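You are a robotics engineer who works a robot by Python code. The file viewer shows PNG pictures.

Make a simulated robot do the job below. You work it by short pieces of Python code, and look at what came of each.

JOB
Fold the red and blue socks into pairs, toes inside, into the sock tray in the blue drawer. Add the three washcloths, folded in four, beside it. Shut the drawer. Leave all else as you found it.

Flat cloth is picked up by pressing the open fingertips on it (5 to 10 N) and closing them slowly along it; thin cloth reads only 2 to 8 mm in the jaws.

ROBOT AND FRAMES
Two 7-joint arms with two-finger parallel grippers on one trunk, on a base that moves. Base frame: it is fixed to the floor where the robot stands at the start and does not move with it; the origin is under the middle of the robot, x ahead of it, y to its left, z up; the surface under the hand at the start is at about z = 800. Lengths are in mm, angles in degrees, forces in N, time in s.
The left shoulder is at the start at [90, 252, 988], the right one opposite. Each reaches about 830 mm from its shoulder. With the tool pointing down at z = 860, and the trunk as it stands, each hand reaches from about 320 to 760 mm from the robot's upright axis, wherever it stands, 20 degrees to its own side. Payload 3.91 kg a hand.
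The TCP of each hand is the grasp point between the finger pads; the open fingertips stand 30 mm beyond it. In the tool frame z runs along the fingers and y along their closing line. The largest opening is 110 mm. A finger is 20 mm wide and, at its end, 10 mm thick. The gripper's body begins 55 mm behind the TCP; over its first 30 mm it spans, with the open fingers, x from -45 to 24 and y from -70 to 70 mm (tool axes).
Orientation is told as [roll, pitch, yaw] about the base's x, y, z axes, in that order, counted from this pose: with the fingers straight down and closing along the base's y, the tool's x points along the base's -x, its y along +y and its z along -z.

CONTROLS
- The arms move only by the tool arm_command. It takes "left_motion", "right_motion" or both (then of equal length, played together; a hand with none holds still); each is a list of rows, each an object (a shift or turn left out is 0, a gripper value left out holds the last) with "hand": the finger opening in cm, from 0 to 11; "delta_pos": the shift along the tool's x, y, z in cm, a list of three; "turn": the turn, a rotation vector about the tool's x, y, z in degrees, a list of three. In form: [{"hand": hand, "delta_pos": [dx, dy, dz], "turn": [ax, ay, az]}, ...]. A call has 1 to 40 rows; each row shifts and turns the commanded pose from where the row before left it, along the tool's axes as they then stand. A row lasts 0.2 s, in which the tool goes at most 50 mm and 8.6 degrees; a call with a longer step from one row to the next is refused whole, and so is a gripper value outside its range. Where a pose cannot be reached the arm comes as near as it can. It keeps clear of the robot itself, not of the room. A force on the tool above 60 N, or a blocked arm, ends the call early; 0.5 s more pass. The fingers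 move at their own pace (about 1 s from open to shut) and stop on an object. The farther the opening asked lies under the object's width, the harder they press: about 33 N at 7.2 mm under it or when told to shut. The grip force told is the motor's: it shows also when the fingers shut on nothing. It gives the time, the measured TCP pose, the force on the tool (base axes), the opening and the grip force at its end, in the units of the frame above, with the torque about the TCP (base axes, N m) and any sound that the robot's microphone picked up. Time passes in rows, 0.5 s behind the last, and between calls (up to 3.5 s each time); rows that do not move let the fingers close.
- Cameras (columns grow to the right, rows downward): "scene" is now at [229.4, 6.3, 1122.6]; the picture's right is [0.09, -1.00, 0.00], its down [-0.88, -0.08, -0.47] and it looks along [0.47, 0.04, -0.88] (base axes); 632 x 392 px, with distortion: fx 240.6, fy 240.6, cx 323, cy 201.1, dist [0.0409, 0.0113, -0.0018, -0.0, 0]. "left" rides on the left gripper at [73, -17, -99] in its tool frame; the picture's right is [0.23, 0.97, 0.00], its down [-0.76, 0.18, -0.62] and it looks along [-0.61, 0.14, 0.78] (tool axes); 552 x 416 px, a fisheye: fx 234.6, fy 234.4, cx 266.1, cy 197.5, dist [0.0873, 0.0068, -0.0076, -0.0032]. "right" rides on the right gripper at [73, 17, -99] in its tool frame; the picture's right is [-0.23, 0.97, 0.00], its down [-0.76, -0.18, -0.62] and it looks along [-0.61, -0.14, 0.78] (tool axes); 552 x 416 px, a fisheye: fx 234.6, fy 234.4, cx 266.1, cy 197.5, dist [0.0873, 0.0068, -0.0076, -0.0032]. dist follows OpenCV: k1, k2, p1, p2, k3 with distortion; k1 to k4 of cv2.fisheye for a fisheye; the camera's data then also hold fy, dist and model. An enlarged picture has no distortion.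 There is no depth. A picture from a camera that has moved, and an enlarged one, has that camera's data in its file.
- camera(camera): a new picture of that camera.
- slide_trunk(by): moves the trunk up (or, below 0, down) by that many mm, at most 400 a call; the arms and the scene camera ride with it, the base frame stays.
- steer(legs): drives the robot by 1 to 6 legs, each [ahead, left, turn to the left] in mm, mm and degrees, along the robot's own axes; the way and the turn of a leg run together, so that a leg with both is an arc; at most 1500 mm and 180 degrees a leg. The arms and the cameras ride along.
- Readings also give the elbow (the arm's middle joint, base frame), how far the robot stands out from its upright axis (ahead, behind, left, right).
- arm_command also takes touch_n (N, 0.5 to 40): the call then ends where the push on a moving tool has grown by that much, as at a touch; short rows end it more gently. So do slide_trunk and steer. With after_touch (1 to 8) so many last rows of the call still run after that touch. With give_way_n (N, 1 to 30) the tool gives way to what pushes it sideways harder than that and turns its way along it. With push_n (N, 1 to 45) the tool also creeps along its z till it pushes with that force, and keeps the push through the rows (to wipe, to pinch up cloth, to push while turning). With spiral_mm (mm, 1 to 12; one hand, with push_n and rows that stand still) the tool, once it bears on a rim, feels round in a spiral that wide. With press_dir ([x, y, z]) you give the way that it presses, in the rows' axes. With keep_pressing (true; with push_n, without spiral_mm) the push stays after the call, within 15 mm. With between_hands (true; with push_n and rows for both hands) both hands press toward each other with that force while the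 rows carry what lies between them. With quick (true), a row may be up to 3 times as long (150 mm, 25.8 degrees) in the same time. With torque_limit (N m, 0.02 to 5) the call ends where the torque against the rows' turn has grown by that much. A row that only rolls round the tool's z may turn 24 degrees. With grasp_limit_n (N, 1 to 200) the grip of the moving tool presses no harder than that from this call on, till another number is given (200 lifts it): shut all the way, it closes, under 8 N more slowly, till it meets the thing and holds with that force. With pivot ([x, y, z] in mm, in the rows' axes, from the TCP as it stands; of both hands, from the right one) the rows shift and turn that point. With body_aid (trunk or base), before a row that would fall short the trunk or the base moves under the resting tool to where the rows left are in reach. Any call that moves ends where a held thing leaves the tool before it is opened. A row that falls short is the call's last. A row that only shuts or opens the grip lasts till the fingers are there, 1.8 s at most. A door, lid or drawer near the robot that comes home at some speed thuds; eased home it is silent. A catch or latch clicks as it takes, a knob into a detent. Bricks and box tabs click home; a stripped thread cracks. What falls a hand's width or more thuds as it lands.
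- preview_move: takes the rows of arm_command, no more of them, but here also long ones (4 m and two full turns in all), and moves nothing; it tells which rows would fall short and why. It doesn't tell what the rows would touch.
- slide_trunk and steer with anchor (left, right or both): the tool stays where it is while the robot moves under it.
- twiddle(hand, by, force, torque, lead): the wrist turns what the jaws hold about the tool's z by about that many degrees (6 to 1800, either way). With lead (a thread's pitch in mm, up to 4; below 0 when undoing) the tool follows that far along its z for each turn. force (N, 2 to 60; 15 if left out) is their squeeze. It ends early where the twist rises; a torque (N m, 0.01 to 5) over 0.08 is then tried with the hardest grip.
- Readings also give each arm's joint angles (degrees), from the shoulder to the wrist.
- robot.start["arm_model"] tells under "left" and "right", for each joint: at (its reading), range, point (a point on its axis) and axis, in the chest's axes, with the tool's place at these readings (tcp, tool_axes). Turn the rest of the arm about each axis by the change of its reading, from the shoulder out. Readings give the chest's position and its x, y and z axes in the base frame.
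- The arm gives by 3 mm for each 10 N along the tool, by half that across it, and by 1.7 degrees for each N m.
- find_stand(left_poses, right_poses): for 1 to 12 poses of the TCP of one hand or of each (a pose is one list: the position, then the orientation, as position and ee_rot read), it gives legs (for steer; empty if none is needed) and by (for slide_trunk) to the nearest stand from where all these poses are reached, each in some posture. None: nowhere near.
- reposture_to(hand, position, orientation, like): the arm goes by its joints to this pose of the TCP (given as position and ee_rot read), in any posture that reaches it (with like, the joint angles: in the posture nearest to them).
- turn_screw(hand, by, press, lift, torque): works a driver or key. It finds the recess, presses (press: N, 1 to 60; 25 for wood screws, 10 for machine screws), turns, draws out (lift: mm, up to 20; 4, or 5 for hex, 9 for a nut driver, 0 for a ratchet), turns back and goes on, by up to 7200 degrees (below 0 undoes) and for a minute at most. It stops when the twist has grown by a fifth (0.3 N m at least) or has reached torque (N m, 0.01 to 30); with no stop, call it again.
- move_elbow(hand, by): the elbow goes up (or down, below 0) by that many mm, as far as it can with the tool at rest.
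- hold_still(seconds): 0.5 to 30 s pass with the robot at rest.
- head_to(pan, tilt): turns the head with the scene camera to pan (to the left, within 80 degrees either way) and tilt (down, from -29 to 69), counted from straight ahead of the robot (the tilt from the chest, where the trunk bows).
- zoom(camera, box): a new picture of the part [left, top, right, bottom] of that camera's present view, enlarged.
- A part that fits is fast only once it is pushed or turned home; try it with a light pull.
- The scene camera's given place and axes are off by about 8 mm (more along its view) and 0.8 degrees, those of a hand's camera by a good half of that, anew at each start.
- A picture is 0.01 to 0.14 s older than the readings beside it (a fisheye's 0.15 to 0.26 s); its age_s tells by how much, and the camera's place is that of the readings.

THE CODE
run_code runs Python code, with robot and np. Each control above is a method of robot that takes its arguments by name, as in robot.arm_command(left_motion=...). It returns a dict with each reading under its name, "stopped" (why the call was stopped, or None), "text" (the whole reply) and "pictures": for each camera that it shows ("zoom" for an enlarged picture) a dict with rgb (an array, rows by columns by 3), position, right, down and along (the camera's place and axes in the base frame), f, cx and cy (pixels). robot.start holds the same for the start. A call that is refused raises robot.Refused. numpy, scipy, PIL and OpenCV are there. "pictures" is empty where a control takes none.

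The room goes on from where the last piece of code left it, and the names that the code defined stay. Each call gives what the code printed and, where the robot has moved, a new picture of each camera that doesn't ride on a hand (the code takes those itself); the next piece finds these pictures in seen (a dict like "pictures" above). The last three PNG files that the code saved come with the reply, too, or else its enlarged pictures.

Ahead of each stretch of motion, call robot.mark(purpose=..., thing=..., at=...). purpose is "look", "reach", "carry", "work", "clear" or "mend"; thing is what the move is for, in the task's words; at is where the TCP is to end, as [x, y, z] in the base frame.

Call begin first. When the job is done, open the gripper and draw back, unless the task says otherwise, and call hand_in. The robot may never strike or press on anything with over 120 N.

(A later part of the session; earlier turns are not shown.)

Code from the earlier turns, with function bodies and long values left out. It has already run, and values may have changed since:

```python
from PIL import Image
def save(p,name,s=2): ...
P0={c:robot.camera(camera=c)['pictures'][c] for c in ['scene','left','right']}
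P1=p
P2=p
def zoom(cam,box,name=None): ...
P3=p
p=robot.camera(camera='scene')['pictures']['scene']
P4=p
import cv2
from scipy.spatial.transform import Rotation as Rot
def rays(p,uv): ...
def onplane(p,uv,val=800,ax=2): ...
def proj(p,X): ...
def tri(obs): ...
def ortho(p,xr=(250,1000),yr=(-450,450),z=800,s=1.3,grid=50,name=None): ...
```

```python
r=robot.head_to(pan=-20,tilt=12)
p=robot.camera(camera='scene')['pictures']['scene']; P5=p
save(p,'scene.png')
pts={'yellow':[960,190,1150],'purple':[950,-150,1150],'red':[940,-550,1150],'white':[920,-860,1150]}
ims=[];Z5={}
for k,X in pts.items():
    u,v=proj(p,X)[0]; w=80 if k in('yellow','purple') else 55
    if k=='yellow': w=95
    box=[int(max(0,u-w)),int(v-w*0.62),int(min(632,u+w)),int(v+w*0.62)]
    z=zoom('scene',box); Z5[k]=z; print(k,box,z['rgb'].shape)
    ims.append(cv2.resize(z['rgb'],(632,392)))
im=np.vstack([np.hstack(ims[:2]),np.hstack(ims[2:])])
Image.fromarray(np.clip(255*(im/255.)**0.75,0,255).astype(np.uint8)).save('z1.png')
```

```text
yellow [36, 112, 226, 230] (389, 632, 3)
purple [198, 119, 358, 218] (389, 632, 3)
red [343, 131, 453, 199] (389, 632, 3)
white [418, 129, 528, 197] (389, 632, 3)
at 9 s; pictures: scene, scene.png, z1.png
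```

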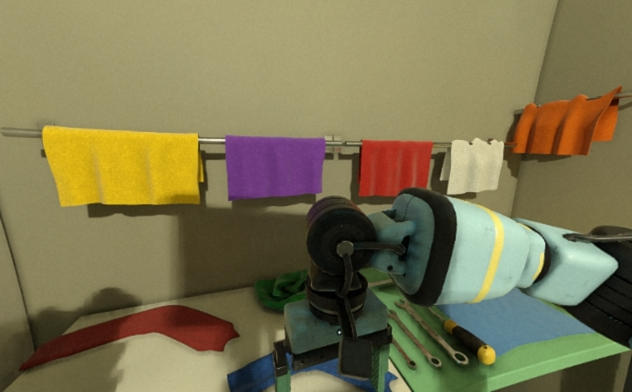

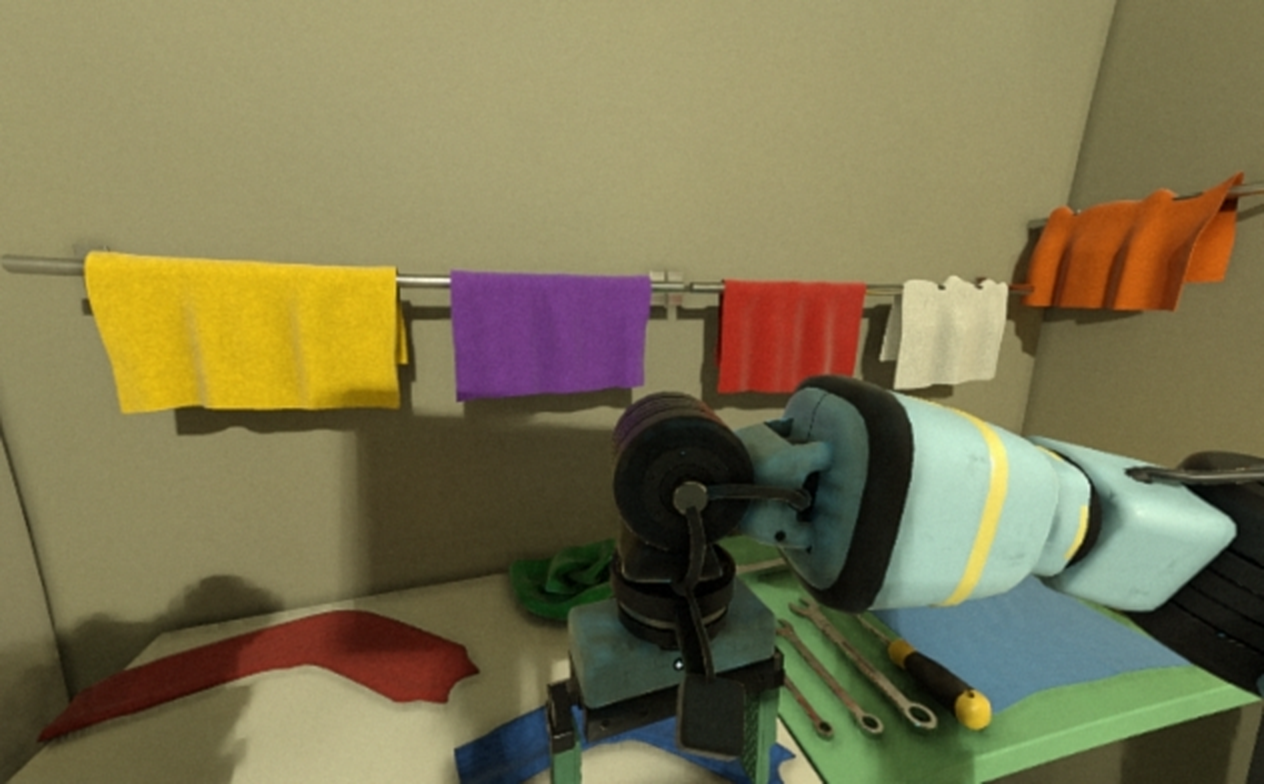

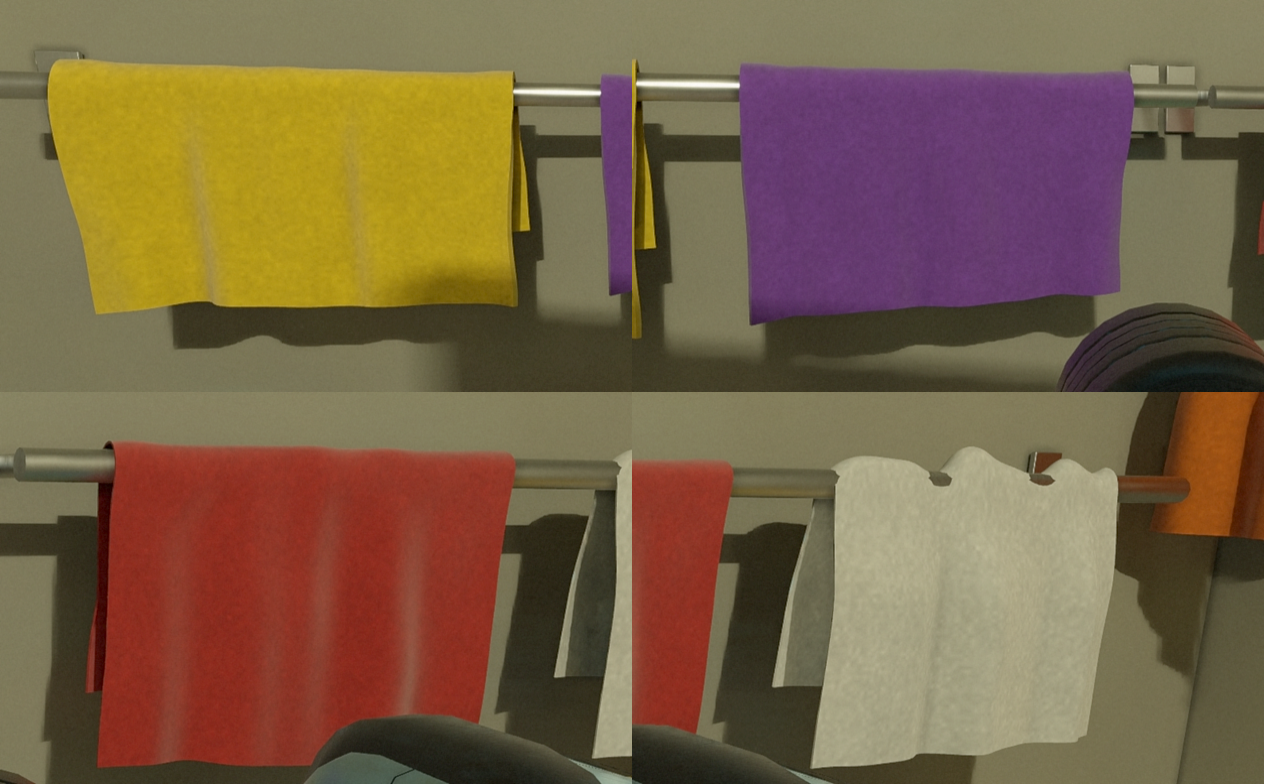

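```python
zb=zoom('scene',[400,265,632,392],'z1.png')
r=robot.head_to(pan=-80,tilt=30)
P6=robot.camera(camera='scene')['pictures']['scene']; save(P6,'a.png')
r=robot.head_to(pan=80,tilt=15)
P7=robot.camera(camera='scene')['pictures']['scene']; save(P7,'b.png')
```

```text
at 13 s; pictures: scene, z1.png, a.png, b.png
```

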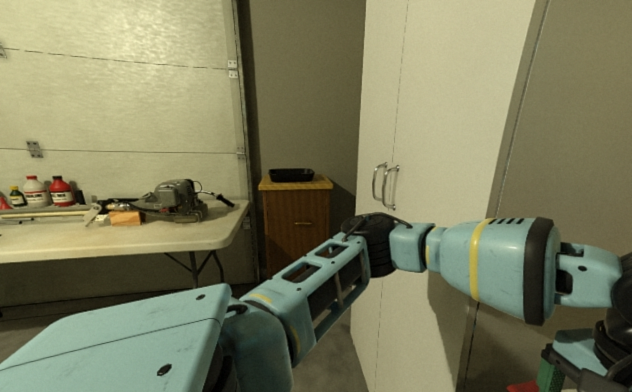

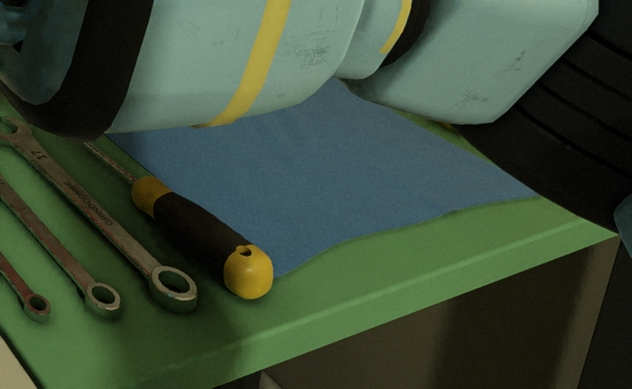

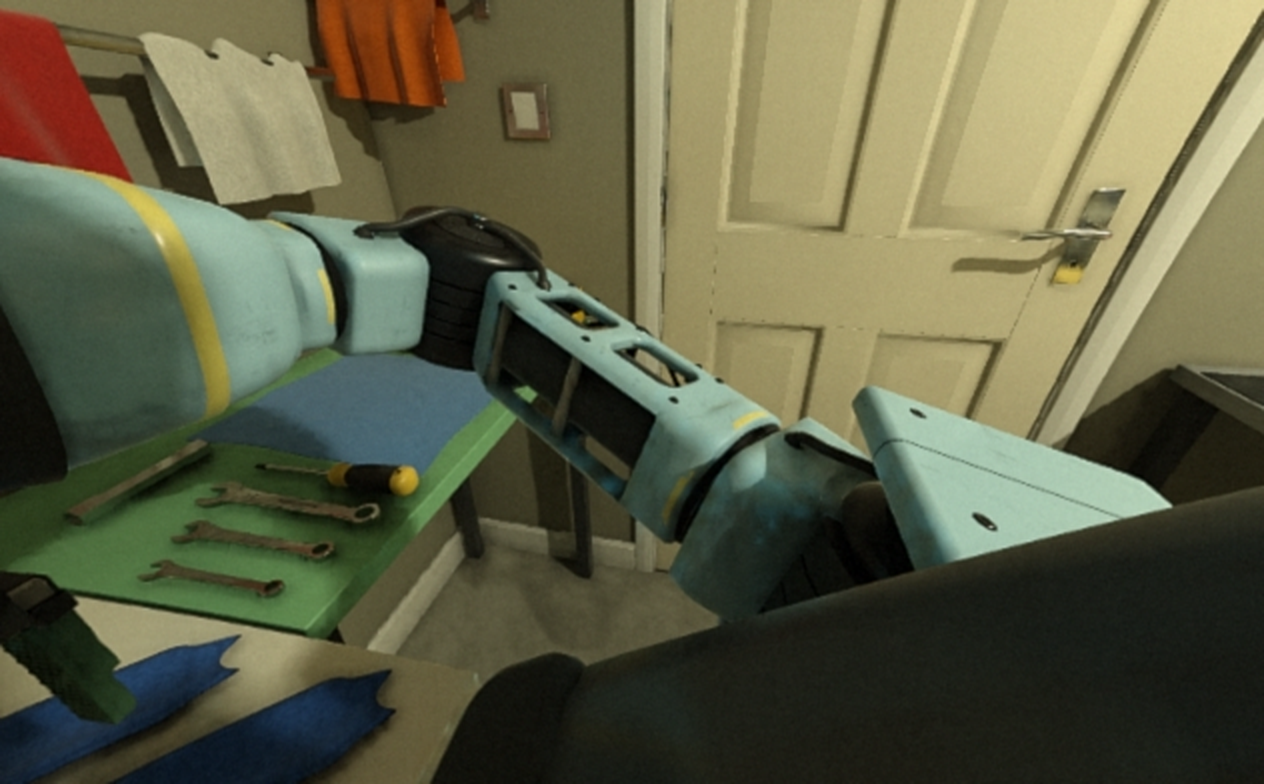

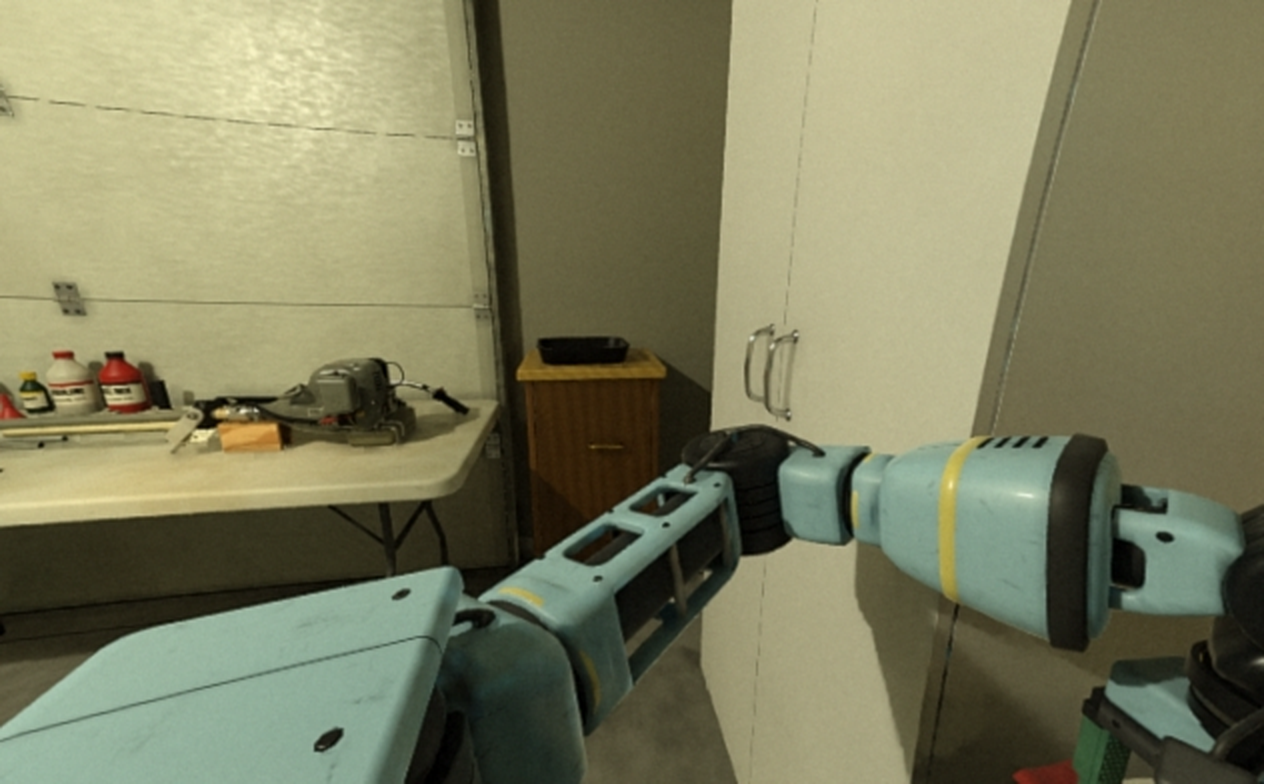

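```python
h=lambda u,v:(u/2-0.25,v/2-0.25)
def show(n,obs):
    X,e=tri(obs); print(n,X,np.round(e,1)); return X
show('yellow BL',[(P2,h(327,464)),(P1,h(395,142)),(P5,h(122,412))])
show('yellow BR',[(P2,h(528,468)),(P1,h(603,158)),(P5,h(399,407))])
show('purple BL',[(P2,h(580,464)),(P1,h(659,154)),(P5,h(457,401))])
show('purple BR',[(P2,h(758,455)),(P3,h(241,403)),(P5,h(643,386))])
show('purple TR',[(P2,h(767,347)),(P3,h(227,260)),(P5,h(650,276))])
show('red TL',[(P2,h(843,349)),(P3,h(348,271)),(P5,h(722,280))])
show('red TR',[(P2,h(1015,352)),(P3,h(511,282)),(P5,h(865,284)),(P6,h(52,21))])
show('white BL',[(P2,h(1060,471)),(P3,h(550,378)),(P5,h(895,388)),(P6,h(219,204))])
show('white BR',[(P2,h(1212,465)),(P3,h(626,362)),(P5,h(997,378)),(P6,h(341,183))])
show('orange BR',[(P3,h(713,309)),(P5,h(1175,310)),(P6,h(446,106))])
show('orange BL',[(P3,h(640,303)),(P5,h(1027,304)),(P6,h(335,97))])
show('bench corner',[(P3,h(525,778)),(P6,h(325,630)),(P0['scene'],h(1042,338)),(P1,h(995,592)),(P0['right'],h(281,340))])
show('blue sock toe',[(P0['scene'],h(1019,457)),(P1,h(1034,753)),(P6,h(393,710)),(P0['right'],h(258,150))])
show('red sock toe',[(P0['scene'],h(638,391)),(P1,h(601,695)),(P0['right'],h(830,73))])
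show('table FL',[(P0['scene'],h(201,405)),(P4,h(683,641))])
print('blue cloth',onplane(P6,[h(421,474),h(195,440),h(345,355)],785), onplane(P5,[h(1188,663),h(992,707),h(858,612),h(1030,578)],785))
print('cupboard floor',onplane(P4,[h(592,560),h(690,780)],0),onplane(P0['scene'],[h(100,445),h(330,475)],0),onplane(P7,[h(702,665)],0))
show('cup handle top',[(P4,h(650,230)),(P7,h(795,334))])
# cupboard near vertical edge direction from several cameras
for p,uv in [(P4,h(838,150)),(P4,h(863,0)),(P7,h(1100,0)),(P7,h(1010,350)),(P0['scene'],h(20,58)),(P0['scene'],h(270,290)),(P1,h(65,455)),(P0['left'],h(815,305)),(P0['left'],h(1050,640))]:
    d=rays(p,uv)[0]; print(p['position'][:2], np.degrees(np.arctan2(d[1],d[0])).round(1))
```

```text
yellow BL [ 982.3  329.7 1071.9] [0.1 0.5 0.6]
yellow BR [ 965.9   59.1 1060.5] [0.6 1.  0.7]
purple BL [ 941.1  -14.1 1068.8] [0.2 1.  0.8]
purple BR [ 944.  -278.3 1076.1] [0.6 1.5 0.5]
purple TR [ 958.  -294.6 1238.8] [1.2 1.9 0.3]
red TL [ 992.4 -434.9 1236.3] [1.1 1.6 0.4]
red TR [ 929.  -673.3 1231.3] [2.1 0.7 1.2 4. ]
white BL [ 896.9 -727.2 1053.8] [2.2 0.8 0.8 2.2]
white BR [ 880.1 -943.4 1062.6] [3.2 0.9 1.2 2. ]
orange BR [  737.7 -1091.   1183.1] [0.8 2.2 2.1]
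orange BL [  902.9 -1026.7  1193.9] [0.6 1.4 0.8]
bench corner [ 530.1 -333.8  751.9] [4.1 3.4 3.6 6.7 5.8]
blue sock toe [ 397.6 -264.6  778.5] [5.3 7.4 5.6 5.6]
red sock toe [420.1  32.2 792.2] [3.2 2.2 2.9]
table FL [380.6 380.  765.7] [1.8 1.5]
blue cloth [[ 543.4 -528.7  785. ]
 [ 881.5 -547.8  785. ]
 [ 887.  -834.3  785. ]] [[ 533.8 -797.8  785. ]
 [ 551.9 -523.3  785. ]
 [ 716.1 -507.7  785. ]
 [ 701.7 -814.6  785. ]]
cupboard floor [[ 571.7 1316.7    0. ]
 [ 549.4  611.4    0. ]] [[ 591.1 1346.8    0. ]
 [ 559.5  800.2    0. ]] [[ 571.3 1318.7    0. ]]
cup handle top [ 578.2  881.9 1096.5] [0.6 0.6]
[203.4  92.1] 45.8
[203.4  92.1] 45.8
[178.3 102. ] 43.1
[178.3 102. ] 43.4
[229.4   6.3] 53.7
[229.4   6.3] 53.8
[257.  -0.] 56.0
[456.2 222. ] 69.1
[456.2 222. ] 68.1
at 13 s; pictures: none, as the robot has not moved
```

```python
r=robot.head_to(pan=-25,tilt=18)
p=robot.camera(camera='scene')['pictures']['scene']; P8=p
pts={'yellow':[965,110,1120],'purple':[950,-70,1120],'red':[940,-500,1150],'white':[900,-800,1140],'orange':[830,-1060,1270],'green':[860,-120,830],'blue':[600,-650,785],'sock':[800,50,800]}
ims=[];Z8={}
for k,X in pts.items():
    u,v=proj(p,X)[0]; w=52
    u=min(max(u,w),632-w); v=min(max(v,33),392-33)
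    box=[int(u-w),int(v-32),int(u+w),int(v+32)]
    z=zoom('scene',box); Z8[k]=z; print(k,box,z['f'])
    ims.append(cv2.resize(z['rgb'],(632,392)))
g=lambda im:Image.fromarray(np.clip(255*(im/255.)**0.75,0,255).astype(np.uint8))
g(np.vstack([np.hstack(ims[:2]),np.hstack(ims[2:4])])).save('z1.png')
g(np.vstack([np.hstack(ims[4:6]),np.hstack(ims[6:8])])).save('z2.png')
```

```text
yellow [81, 120, 185, 184] 1478.8
purple [167, 118, 271, 182] 1467.7
red [309, 103, 413, 167] 1472.0
white [386, 104, 490, 168] 1471.4
orange [463, 63, 567, 127] 1473.2
green [203, 228, 307, 292] 1467.7
blue [419, 246, 523, 310] 1469.6
sock [131, 271, 235, 335] 1469.6
at 15 s; pictures: scene, z1.png, z2.png
```

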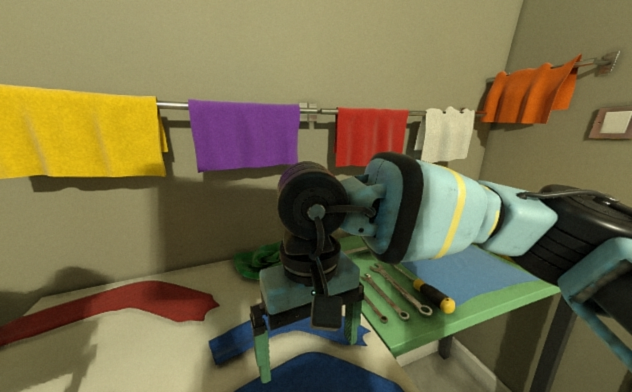

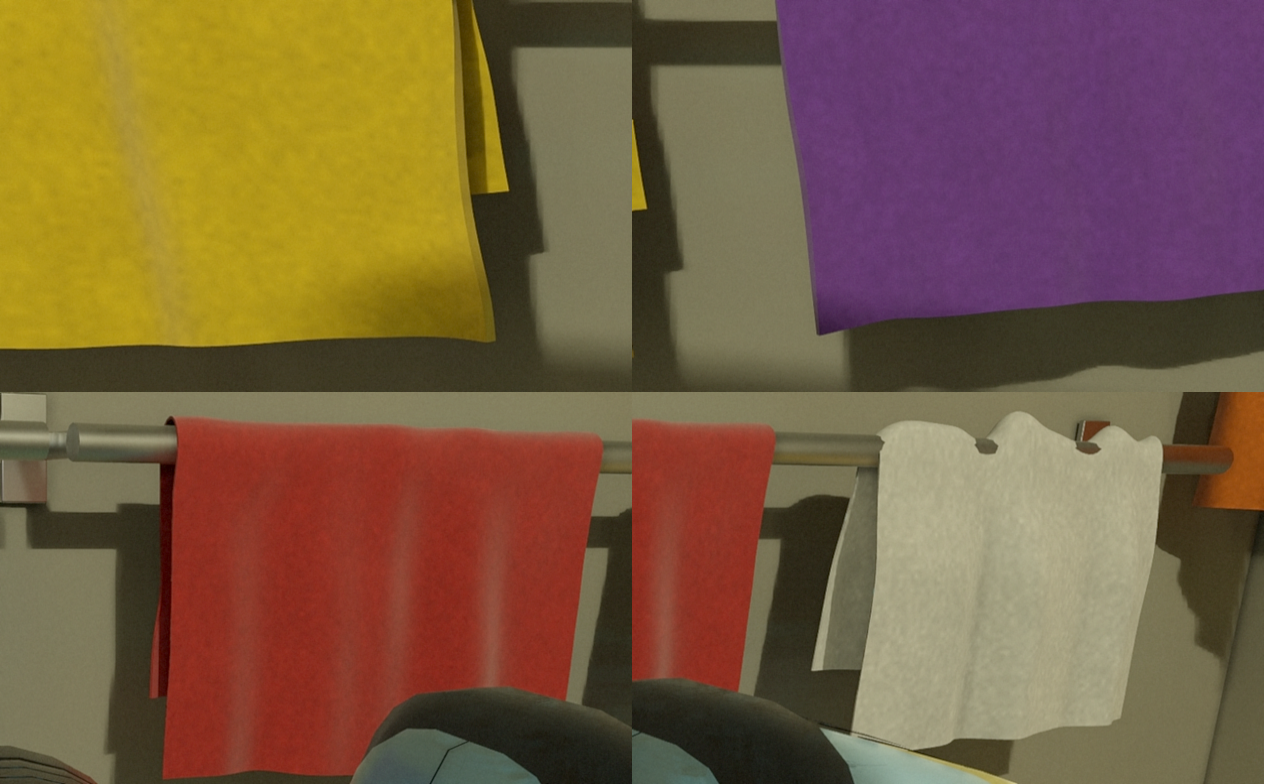

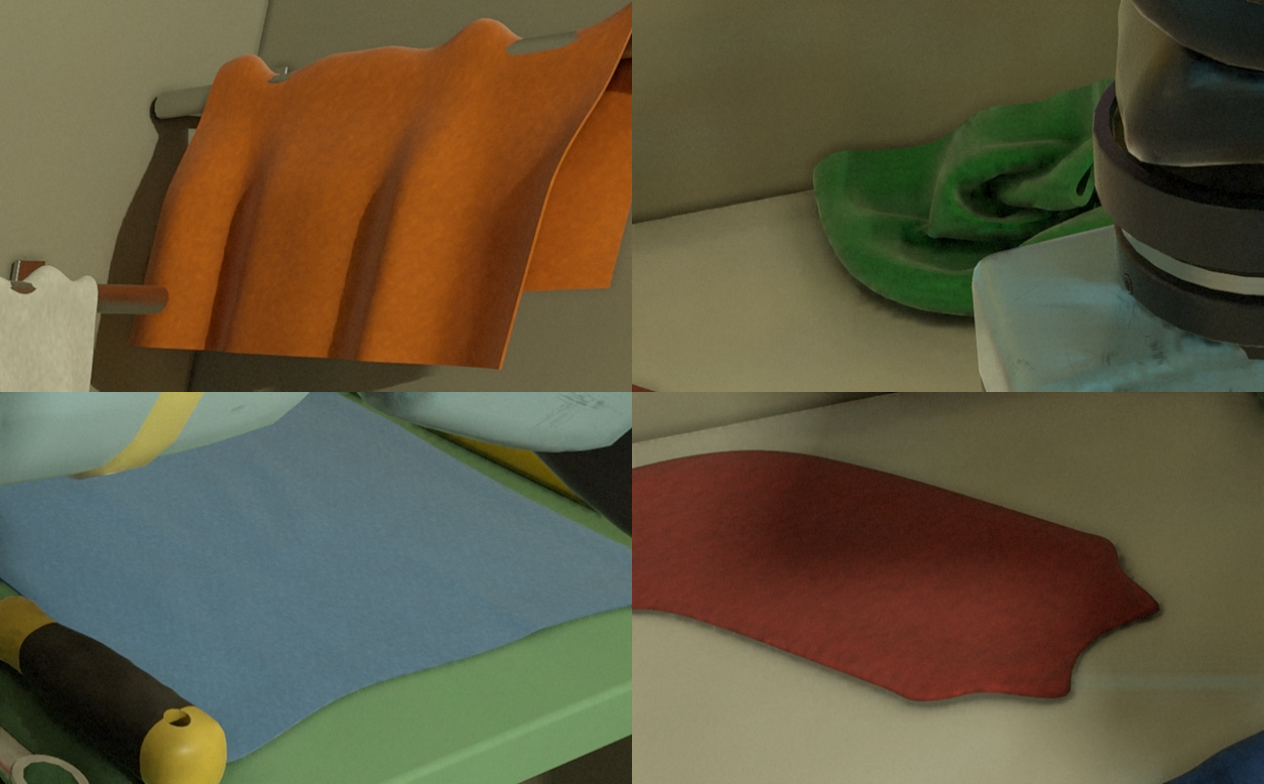

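```python
boxes={'yellow':[60,85,180,185],'purple':[180,92,310,178],'red':[309,103,413,167],'white':[386,104,490,168],'orange':[480,50,600,130],'green':[203,228,307,292],'sock':[131,271,235,335]}
A={k:zoom('scene',b) for k,b in boxes.items()}
r=robot.hold_still(seconds=3)
B={k:zoom('scene',b) for k,b in boxes.items()}
ims=[]
for k in boxes:
    a=cv2.GaussianBlur(A[k]['rgb'].astype(np.float32),(0,0),1.2); b=cv2.GaussianBlur(B[k]['rgb'].astype(np.float32),(0,0),1.2)
    b*=a.mean((0,1))/b.mean((0,1))
    d=np.abs(a-b).max(2); print(k,d.mean(),d.max())
    ims.append(cv2.resize(np.clip(d*20,0,255).astype(np.uint8),(420,260)))
ims+= [ims[0]*0]*2
Image.fromarray(np.vstack([np.hstack(ims[i:i+3]) for i in (0,3,6)])).save('z1.png')
```

```text
yellow 1.0188212 15.0772705
purple 1.0029845 22.185455
red 1.0360373 47.501045
white 1.0757438 11.979797
orange 1.0620396 19.420982
green 1.1248121 20.401192
sock 0.9808445 7.796797
at 18 s; pictures: scene, z1.png
```

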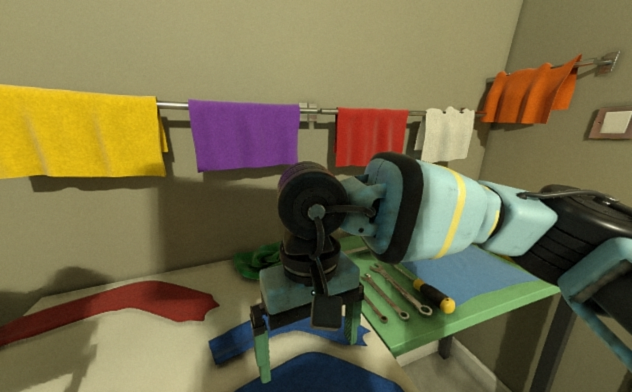

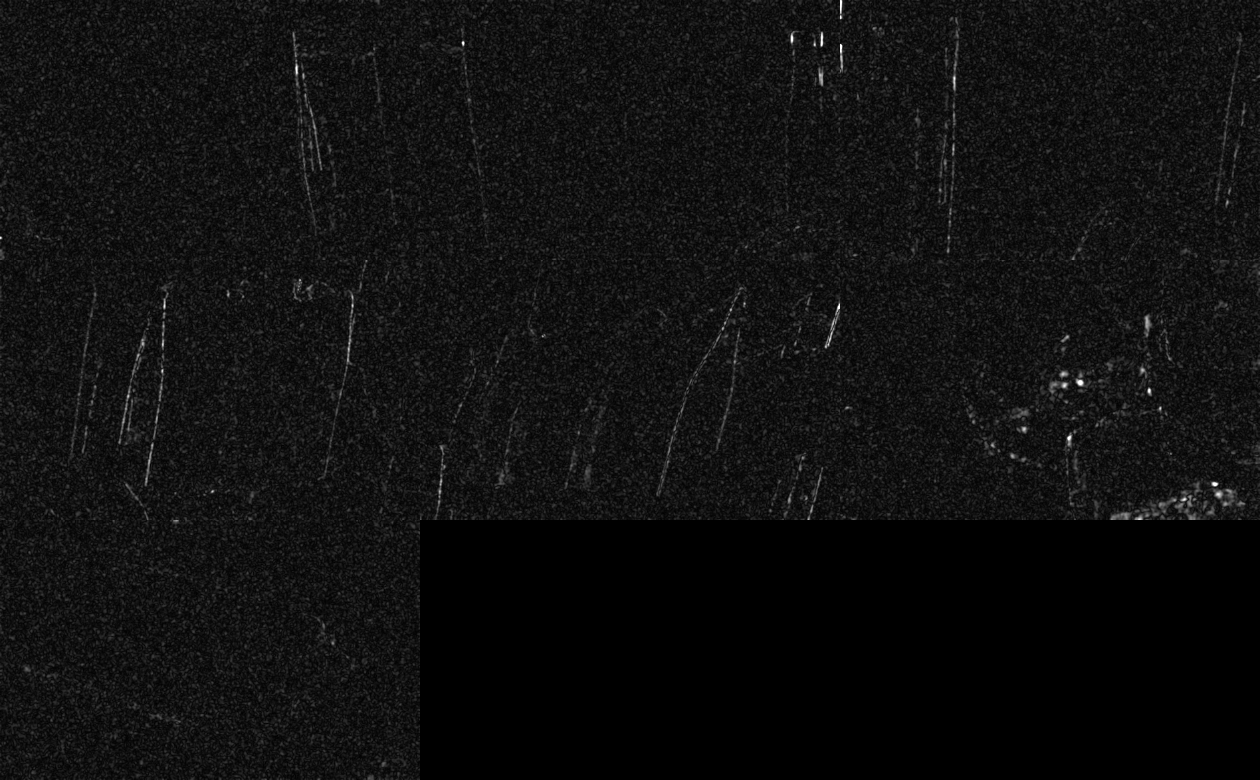

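```python
from scipy.optimize import least_squares
R0=np.diag([-1.,1,-1])
def Rof(rpy): return Rot.from_euler('xyz',rpy,degrees=True).as_matrix()@R0
def rpy(R): return Rot.from_matrix(R@R0.T).as_euler('xyz',degrees=True)
def corr(p,c):
    q=dict(p); R=np.array([p['right'],p['down'],p['along']]).T
    q['position']=np.array(p['position'])+R@c[:3]
    R2=R@Rot.from_rotvec(np.radians(c[3:6])).as_matrix()
    q['right'],q['down'],q['along']=R2.T
    return q
OBS={
'R1a':[('s',P0['scene'],h(638,391)),('s',P1,h(601,695)),('r',P0['right'],h(830,73))],
'R1b':[('s',P0['scene'],h(683,365)),('s',P1,h(649,654)),('r',P0['right'],h(767,136))],
'R1c':[('s',P0['scene'],h(291,244)),('s',P1,h(244,553)),('l',P0['left'],h(781,351)),('s',P4,h(820,580))],
'R2a':[('s',P0['scene'],h(683,147)),('s',P1,h(638,430)),('s',P5,h(447,703)),('s',P2,h(555,776))],
'R2b':[('s',P0['scene'],h(713,130)),('s',P1,h(660,415)),('s',P5,h(480,673)),('s',P2,h(585,747))],
'B1cf':[('s',P0['scene'],h(681,275)),('s',P1,h(641,551)),('r',P0['right'],h(781,299)),('l',P0['left'],h(42,231))],
'B1cn':[('s',P0['scene'],h(684,324)),('s',P1,h(646,605)),('r',P0['right'],h(773,210))],
'B1a':[('s',P0['scene'],h(1019,457)),('s',P1,h(1034,753)),('r',P0['right'],h(258,150)),('s',P6,h(393,710))],
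'B1b':[('s',P0['scene'],h(1053,433)),('s',P1,h(1055,716)),('r',P0['right'],h(235,204)),('s',P6,h(390,670))],
'B2cf':[('s',P0['scene'],h(688,185)),('s',P1,h(642,464)),('r',P0['right'],h(766,440)),('l',P0['left'],h(104,416)),('s',P5,h(455,749))],
'B2a':[('s',P0['scene'],h(990,310)),('s',P1,h(939,569)),('s',P6,h(238,669))],
}
S=robot.start
def tip(hand,sg,st=S,dx=0):
    R=Rof(st[hand+'_ee_rot']); return np.array(st[hand+'_position'])+R@np.array([dx,sg*(st[hand+'_grip_width']/2+5),30])
for nm,p in [('P0',P0['scene']),('P1',P1),('L',P0['left']),('R',P0['right'])]:
    print(nm,[ (proj(p,tip(hd,sg,dx=8))[0]*2+.5).round() for hd in('left','right') for sg in(1,-1)])
FIX=[('s',P0['scene'],h(320,224),tip('left',1,dx=8)),('s',P0['scene'],h(467,238),tip('left',-1,dx=8)),('s',P0['scene'],h(799,260),tip('right',1,dx=8)),('s',P0['scene'],h(997,271),tip('right',-1,dx=8)),
('s',P1,h(283,538),tip('left',1,dx=8)),('s',P1,h(430,538),tip('left',-1,dx=8)),('s',P1,h(746,547),tip('right',1,dx=8)),('s',P1,h(920,550),tip('right',-1,dx=8)),
('l',P0['left'],h(727,348),tip('left',1,dx=8)),('l',P0['left'],h(348,270),tip('left',-1,dx=8)),('r',P0['right'],h(724,272),tip('right',1,dx=8)),('r',P0['right'],h(362,350),tip('right',-1,dx=8))]
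names=list(OBS)
def unpack(v): return {'s':v[0:6],'l':v[6:12],'r':v[12:18]},v[18],v[19:].reshape(-1,2)
def res(v):
    C,z,XY=unpack(v); out=[]
    for n,xy in zip(names,XY):
        for c,p,uv in OBS[n]: out+=list((proj(corr(p,C[c]),[*xy,z])[0]-uv)/0.8)
    for c,p,uv,X in FIX: out+=list((proj(corr(p,C[c]),X)[0]-uv)/2.5)
    out+=list(C['s']/[5,5,8,.6,.6,.6])+list(C['l']/[4,4,5,.4,.4,.4])+list(C['r']/[4,4,5,.4,.4,.4])+[(z-802)/8]
    return np.array(out)
v0=np.r_[np.zeros(18),802,np.concatenate([onplane(OBS[n][0][1],[OBS[n][0][2]])[0,:2] for n in names])]
s=least_squares(res,v0,loss='soft_l1'); CAL,zt,XY=unpack(s.x)
print({k:v.round(2).tolist() for k,v in CAL.items()},zt,np.sqrt((s.fun**2).mean()))
for n,xy in zip(names,XY): print(n,xy)
ortho(corr(P0['scene'],CAL['s']),z=zt,name='o1.png'); ortho(corr(P1,CAL['s']),z=zt,name='o2.png')
print(robot.preview_move(left_motion=[{'delta_pos':[-33,4,3]}])['text'])
```

```text
P0 [array([311., 212.]), array([463., 223.]), array([811., 237.]), array([1023.,  248.])]
P1 [array([273., 536.]), array([427., 532.]), array([758., 538.]), array([946., 541.])]
L [array([713., 346.]), array([349., 270.]), array([-20000., -20000.]), array([-20000., -20000.])]
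R [array([1146.,  252.]), array([1060.,  264.]), array([718., 268.]), array([351., 344.])]
{'s': [3.27, -8.2, -13.1, -0.12, 0.2, -0.39], 'l': [-2.32, -1.6, 5.43, -0.0, 0.07, 0.98], 'r': [-2.8, -1.84, -2.36, 0.01, -0.15, 0.32]} 802.4918549750544 0.5757249889583891
R1a [418.2  26.8]
R1b [446.8  -8.7]
R1c [539.5 357.1]
R2a [721.5   7.9]
R2b [752.9 -23. ]
B1cf [542.9  -0.3]
B1cn [487.1  -6.3]
B1a [ 390.3 -258.3]
B1b [ 411.7 -285.8]
B2cf [662.6  -0.8]
B2a [ 526.7 -268.8]
left hand would fall short: row 1 (row 1: the arm is stretched; short by 131.0 mm and 0.0 degrees; no clear posture reaches the last pose from here; it does with the base 200.0 mm ahead and 0.0 to the left; with body_aid the robot looks for a place from which the rows are in reach)
at 18 s; pictures: scene, o1.png, o2.png
```

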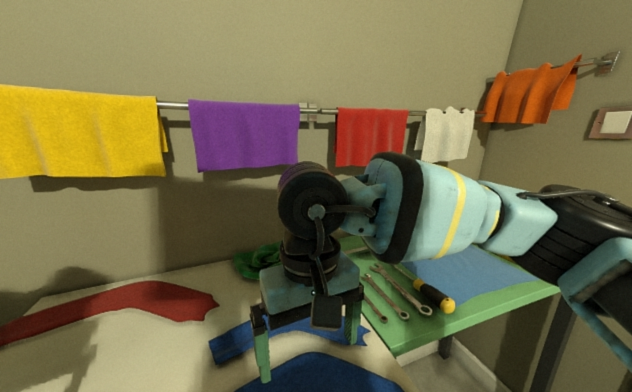

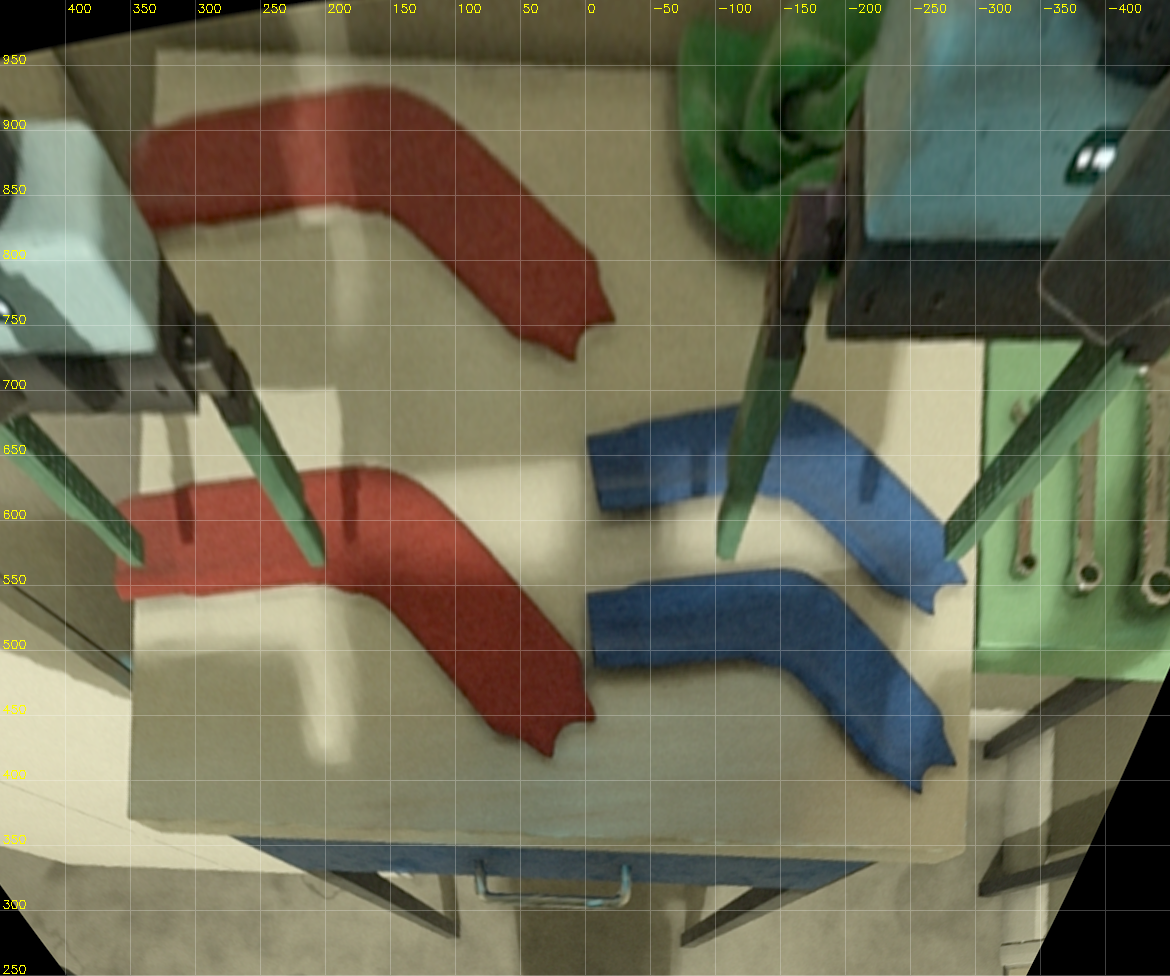

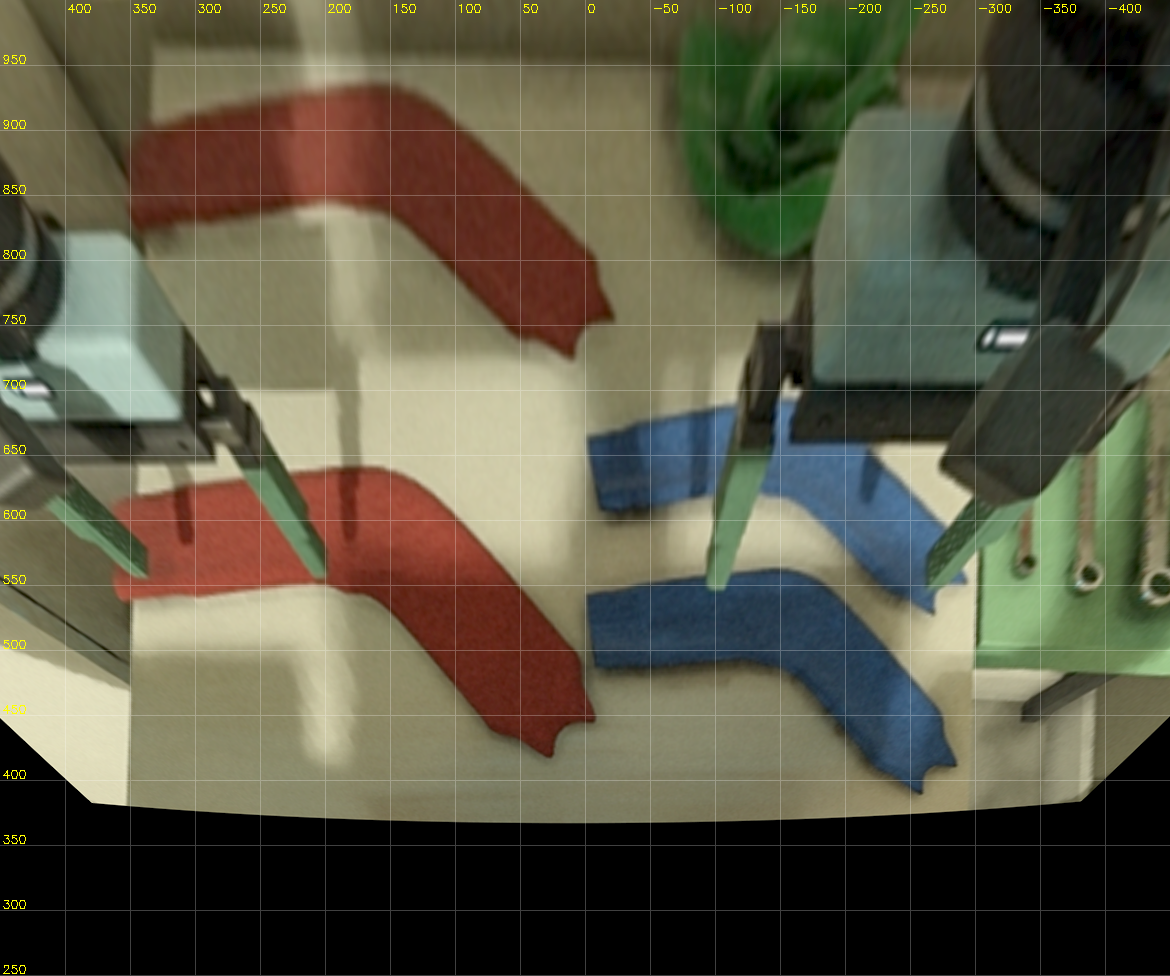

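```python
from scipy.spatial.transform import Slerp
from scipy.interpolate import PchipInterpolator
ST=dict(robot.start); 
def upd(r):
    global ST
    ST={**ST,**{k:v for k,v in r.items() if k!='pictures'}}; return r
def pose(hd): return np.array(ST[hd+'_position'],float),Rof(ST[hd+'_ee_rot'])
def brief(r=None):
    s=ST
    print('t',s['t'],'stopped:',s.get('stopped'),'base',s['robot x, y, heading'],'chest',s['chest position'])
    for hd in('left','right'):
        print(' ',hd,s[hd+'_position'],s[hd+'_ee_rot'],'F',s[hd+'_contact_force'],'w',s[hd+'_grip_width'],'gf',s[hd+'_finger_force'],'elb',s[hd+'_elbow'],'q',np.round(s[hd+'_joint angles']).astype(int).tolist())
    known=set(robot.start.keys())
    for ln in s['text'].split('\n'):
        if ln.split(':')[0] not in known: print('  >>',ln)
def asR(o): 
    o=np.array(o,float); return o if o.shape==(3,3) else Rof(o)
def track(hd,wps,start=None):
    p,R=start if start else pose(hd)
    Ps=[p];Rs=[R];Gs=[None]
    for w in wps:
        Ps.append(np.array(w[0],float) if w[0] is not None else Ps[-1]); Rs.append(asR(w[1]) if len(w)>1 and w[1] is not None else Rs[-1]); Gs.append(w[2] if len(w)>2 else None)
    return Ps,Rs,Gs
def plan(L=None,R=None,v=35,w=7,ease=True,starts={}):
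    T={hd:track(hd,x,starts.get(hd)) for hd,x in(('left',L),('right',R)) if x}
    n=max(len(t[0]) for t in T.values())
    assert all(len(t[0])==n for t in T.values())
    vs=np.broadcast_to(v,(n-1,))
    dur=[max(max(np.linalg.norm(t[0][i+1]-t[0][i])/vs[i],np.degrees(Rot.from_matrix(t[1][i].T@t[1][i+1]).magnitude())/w,0.3) for t in T.values()) for i in range(n-1)]
    tk=np.r_[0,np.cumsum(dur)]
    N=int(np.ceil(tk[-1]))+(1 if ease and tk[-1]>1.5 else 0)
    while True:
        wts=np.ones(N)
        if ease and N>=3: wts[0]=.5; wts[-1]=.45
        ts=np.r_[0,np.cumsum(wts)]/wts.sum()*tk[-1]; ts[-1]=tk[-1]
        out={};ok=True
        for hd,(Ps,Rs,Gs) in T.items():
            P=PchipInterpolator(tk,np.array(Ps))(ts) if n>2 else np.array([Ps[0]+(Ps[1]-Ps[0])*t/tk[-1] for t in ts])
            RR=Slerp(tk,Rot.from_matrix(np.array(Rs)))(ts).as_matrix()
            rows=[];last=None
            for i in range(N):
                d=RR[i].T@(P[i+1]-P[i]); a=np.degrees(Rot.from_matrix(RR[i].T@RR[i+1]).as_rotvec())
                if np.linalg.norm(d)>48 or np.linalg.norm(a)>8.4: ok=False
                row={'delta_pos':(d/10).round(4).tolist(),'turn':a.round(4).tolist()}
                seg=min(int(np.searchsorted(tk,ts[i+1]-1e-9)),n-1)
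                gs=[g for g in Gs[1:seg+1] if g is not None]
                if gs: row['hand']=gs[-1]/10
                rows.append(row)
            out[hd+'_motion']=rows
        if ok: return out
        N+=1
def go(L=None,R=None,v=35,w=7,check=True,quiet=False,ease=True,**kw):
    m=plan(L,R,v,w,ease)
    N=len(next(iter(m.values())))
    if check:
        t=robot.preview_move(**{k:x[:40] for k,x in m.items()})['text']
        if 'short' in t and 'would fall short' in t: print('NOT RUN:',t); return None
    for i in range(0,N,40):
        r=upd(robot.arm_command(**{k:x[i:i+40] for k,x in m.items()},**kw))
        if r['stopped']: break
    if not quiet: brief()
    return r
def pv(L=None,R=None,**k):
    m=plan(L,R,**k); print(len(next(iter(m.values()))),'rows:',robot.preview_move(**{k:x[:40] for k,x in m.items()})['text'])
def cam(c,name=None,s=2):
    p=corr(robot.camera(camera=c)['pictures'][c],CAL[c[0]])
    if name: 
        q=dict(p); q['rgb']=np.clip(255*(p['rgb']/255.)**0.75,0,255).astype(np.uint8); save(q,name,s)
    return p
def zoom(c,box,name=None):
    p=corr(robot.zoom(camera=c,box=[int(b) for b in box])['pictures']['zoom'],CAL[c[0]])
    if name: g(p['rgb']).resize((p['rgb'].shape[1]*2,p['rgb'].shape[0]*2),Image.LANCZOS).save(name)
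    return p
def both(name='hands.png'):
    a=cam('left');b=cam('right'); g(np.hstack([a['rgb'],b['rgb']])).resize((1656,624),Image.LANCZOS).save(name); return a,b
upd(robot.head_to(pan=-5,tilt=52))
GL=np.array([640,-36.]); GR=np.array([568,-251.])
L=[([600,80,900],[0,0,4],50),([*GL,872],[0,0,7],50)]
R=[([530,-215,915],[0,0,-25],50),([*GR,872],[0,0,-44],50)]
pv(L,R)
robot.mark(purpose='reach',thing='far blue sock',at=[*GL,872])
go(L,R)
a,b=both()
p=cam('scene'); ortho(p,xr=(330,760),yr=(-350,150),z=803,s=2.2,name='o1.png')
```

```text
10 rows: every row is in reach
t 22.2 stopped: None base [-2.1, 3.0, 0.1] chest [74.1, 0.0, 999.2]
  left [639.9, -36.2, 871.6] [0.0, 0.2, 6.8] F [-0.1, 0.2, 0.4] w 50.4 gf 0.1 elb [411.0, 167.0, 1026.0] q [133, -10, -86, 37, 92, -97, 54]
  right [568.3, -250.8, 871.4] [0.0, 0.1, -43.9] F [0.0, 0.2, -0.2] w 50.6 gf 0.1 elb [345.0, -463.0, 1036.8] q [138, 44, -94, 93, -82, 94, -87]
  >> left joints allow a turn about the tool's z of: [220.0, -110.0]
  >> right joints allow a turn about the tool's z of: [260.0, -80.0]
at 22 s; pictures: scene, hands.png, o1.png
```

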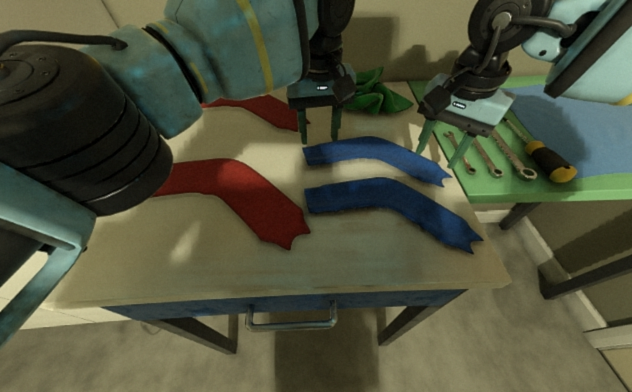

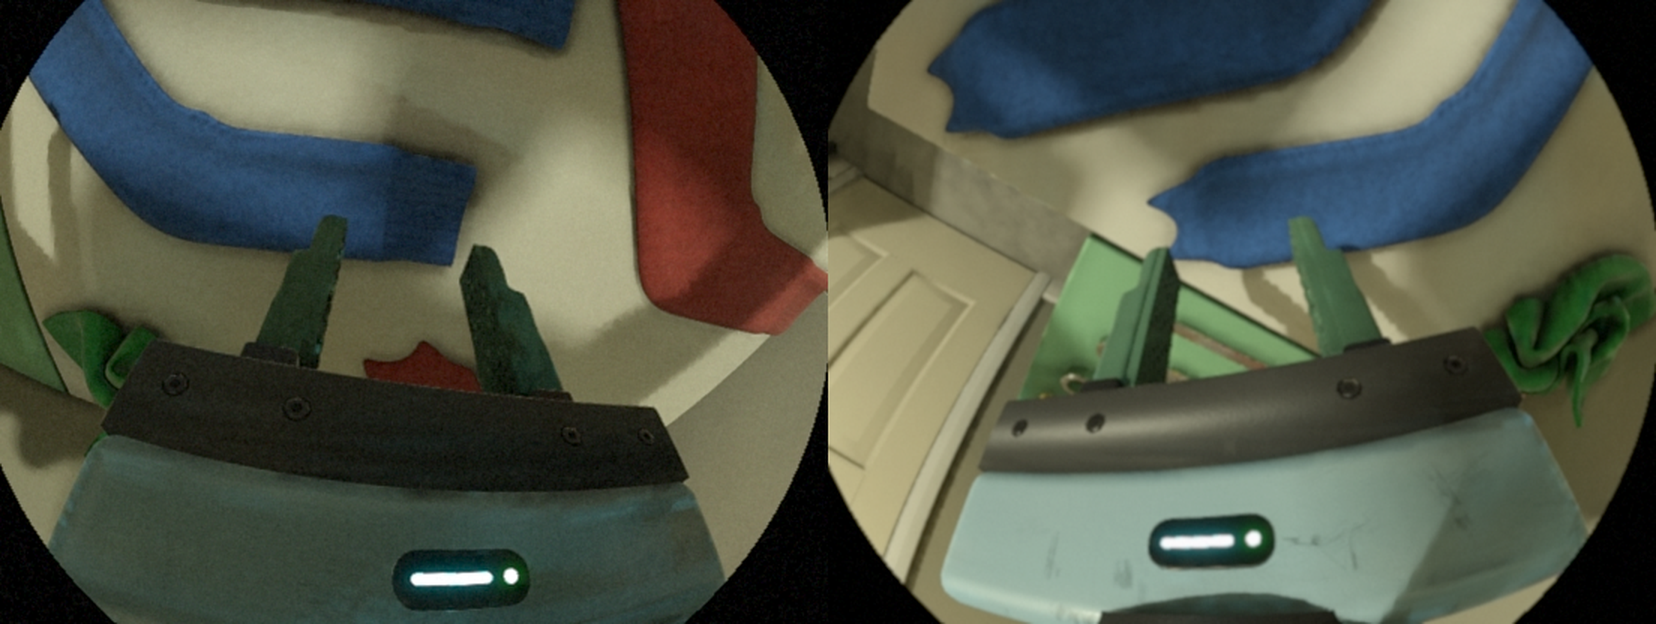

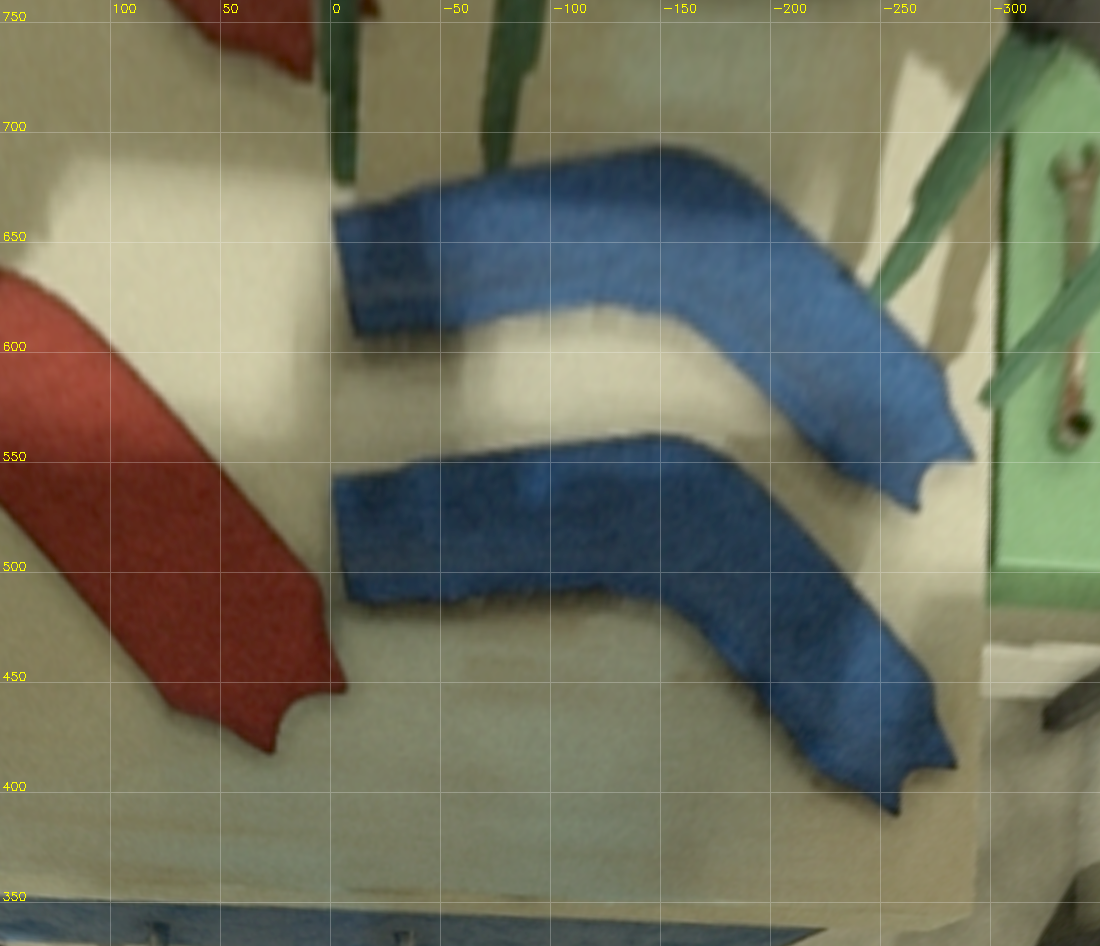

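```python
def still(n,**k): return [dict(k) for _ in range(n)]
def press(hands,f=6,n=4):
    r=upd(robot.arm_command(**{hd+'_motion':still(n) for hd in hands},push_n=f)); return r
def pinch(hands,w0,f=6,step=7,pre=3):
    ws=list(np.arange(w0-step,11,-step))+[0,0,0]
    rows=still(pre)+[{'hand':float(x)/10} for x in ws]
    return upd(robot.arm_command(**{hd+'_motion':[dict(r) for r in rows] for hd in hands},push_n=f))
GL=np.array([641,-43.]); GR=np.array([573,-246.])
robot.mark(purpose='reach',thing='far blue sock',at=[*GL,834])
go([([*GL,843],)],[([*GR,843],)],v=15,touch_n=None or 8) if False else go([([*GL,844],)],[([*GR,844],)],v=15)
press(['left','right'],6,6); brief()
a,b=both()
```

```text
t 23.2 stopped: None base [-2.1, 3.0, 0.1] chest [74.0, 0.0, 999.2]
  left [640.9, -42.5, 844.2] [0.0, 0.1, 6.8] F [-0.2, 0.2, 0.3] w 50.4 gf 0.0 elb [410.9, 161.9, 1010.0] q [130, -10, -87, 37, 90, -94, 54]
  right [572.5, -246.1, 844.0] [0.0, 0.0, -43.9] F [0.0, 0.1, -0.2] w 50.6 gf 0.1 elb [350.1, -460.0, 1024.9] q [135, 44, -94, 93, -84, 91, -87]
  >> left joints allow a turn about the tool's z of: [220.0, -110.0]
  >> right joints allow a turn about the tool's z of: [260.0, -80.0]
t 24.7 stopped: None base [-2.1, 3.0, 0.1] chest [73.0, 0.0, 999.4]
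  left [640.8, -42.6, 833.6] [-0.1, 0.0, 6.8] F [-0.8, 0.3, 5.4] w 50.4 gf 0.0 elb [412.0, 163.0, 1004.0] q [129, -10, -87, 37, 90, -94, 54]
  right [572.6, -246.1, 834.0] [0.3, -0.1, -43.9] F [-0.1, -1.0, 6.3] w 50.4 gf 0.0 elb [350.0, -459.9, 1020.2] q [134, 44, -95, 93, -85, 90, -87]
  >> left_mean force: [0.04, -0.12, 1.33]
  >> right_mean force: [-0.08, -0.24, 1.41]
  >> left joints allow a turn about the tool's z of: [220.0, -110.0]
  >> right joints allow a turn about the tool's z of: [260.0, -80.0]
at 25 s; pictures: scene, hands.png
```

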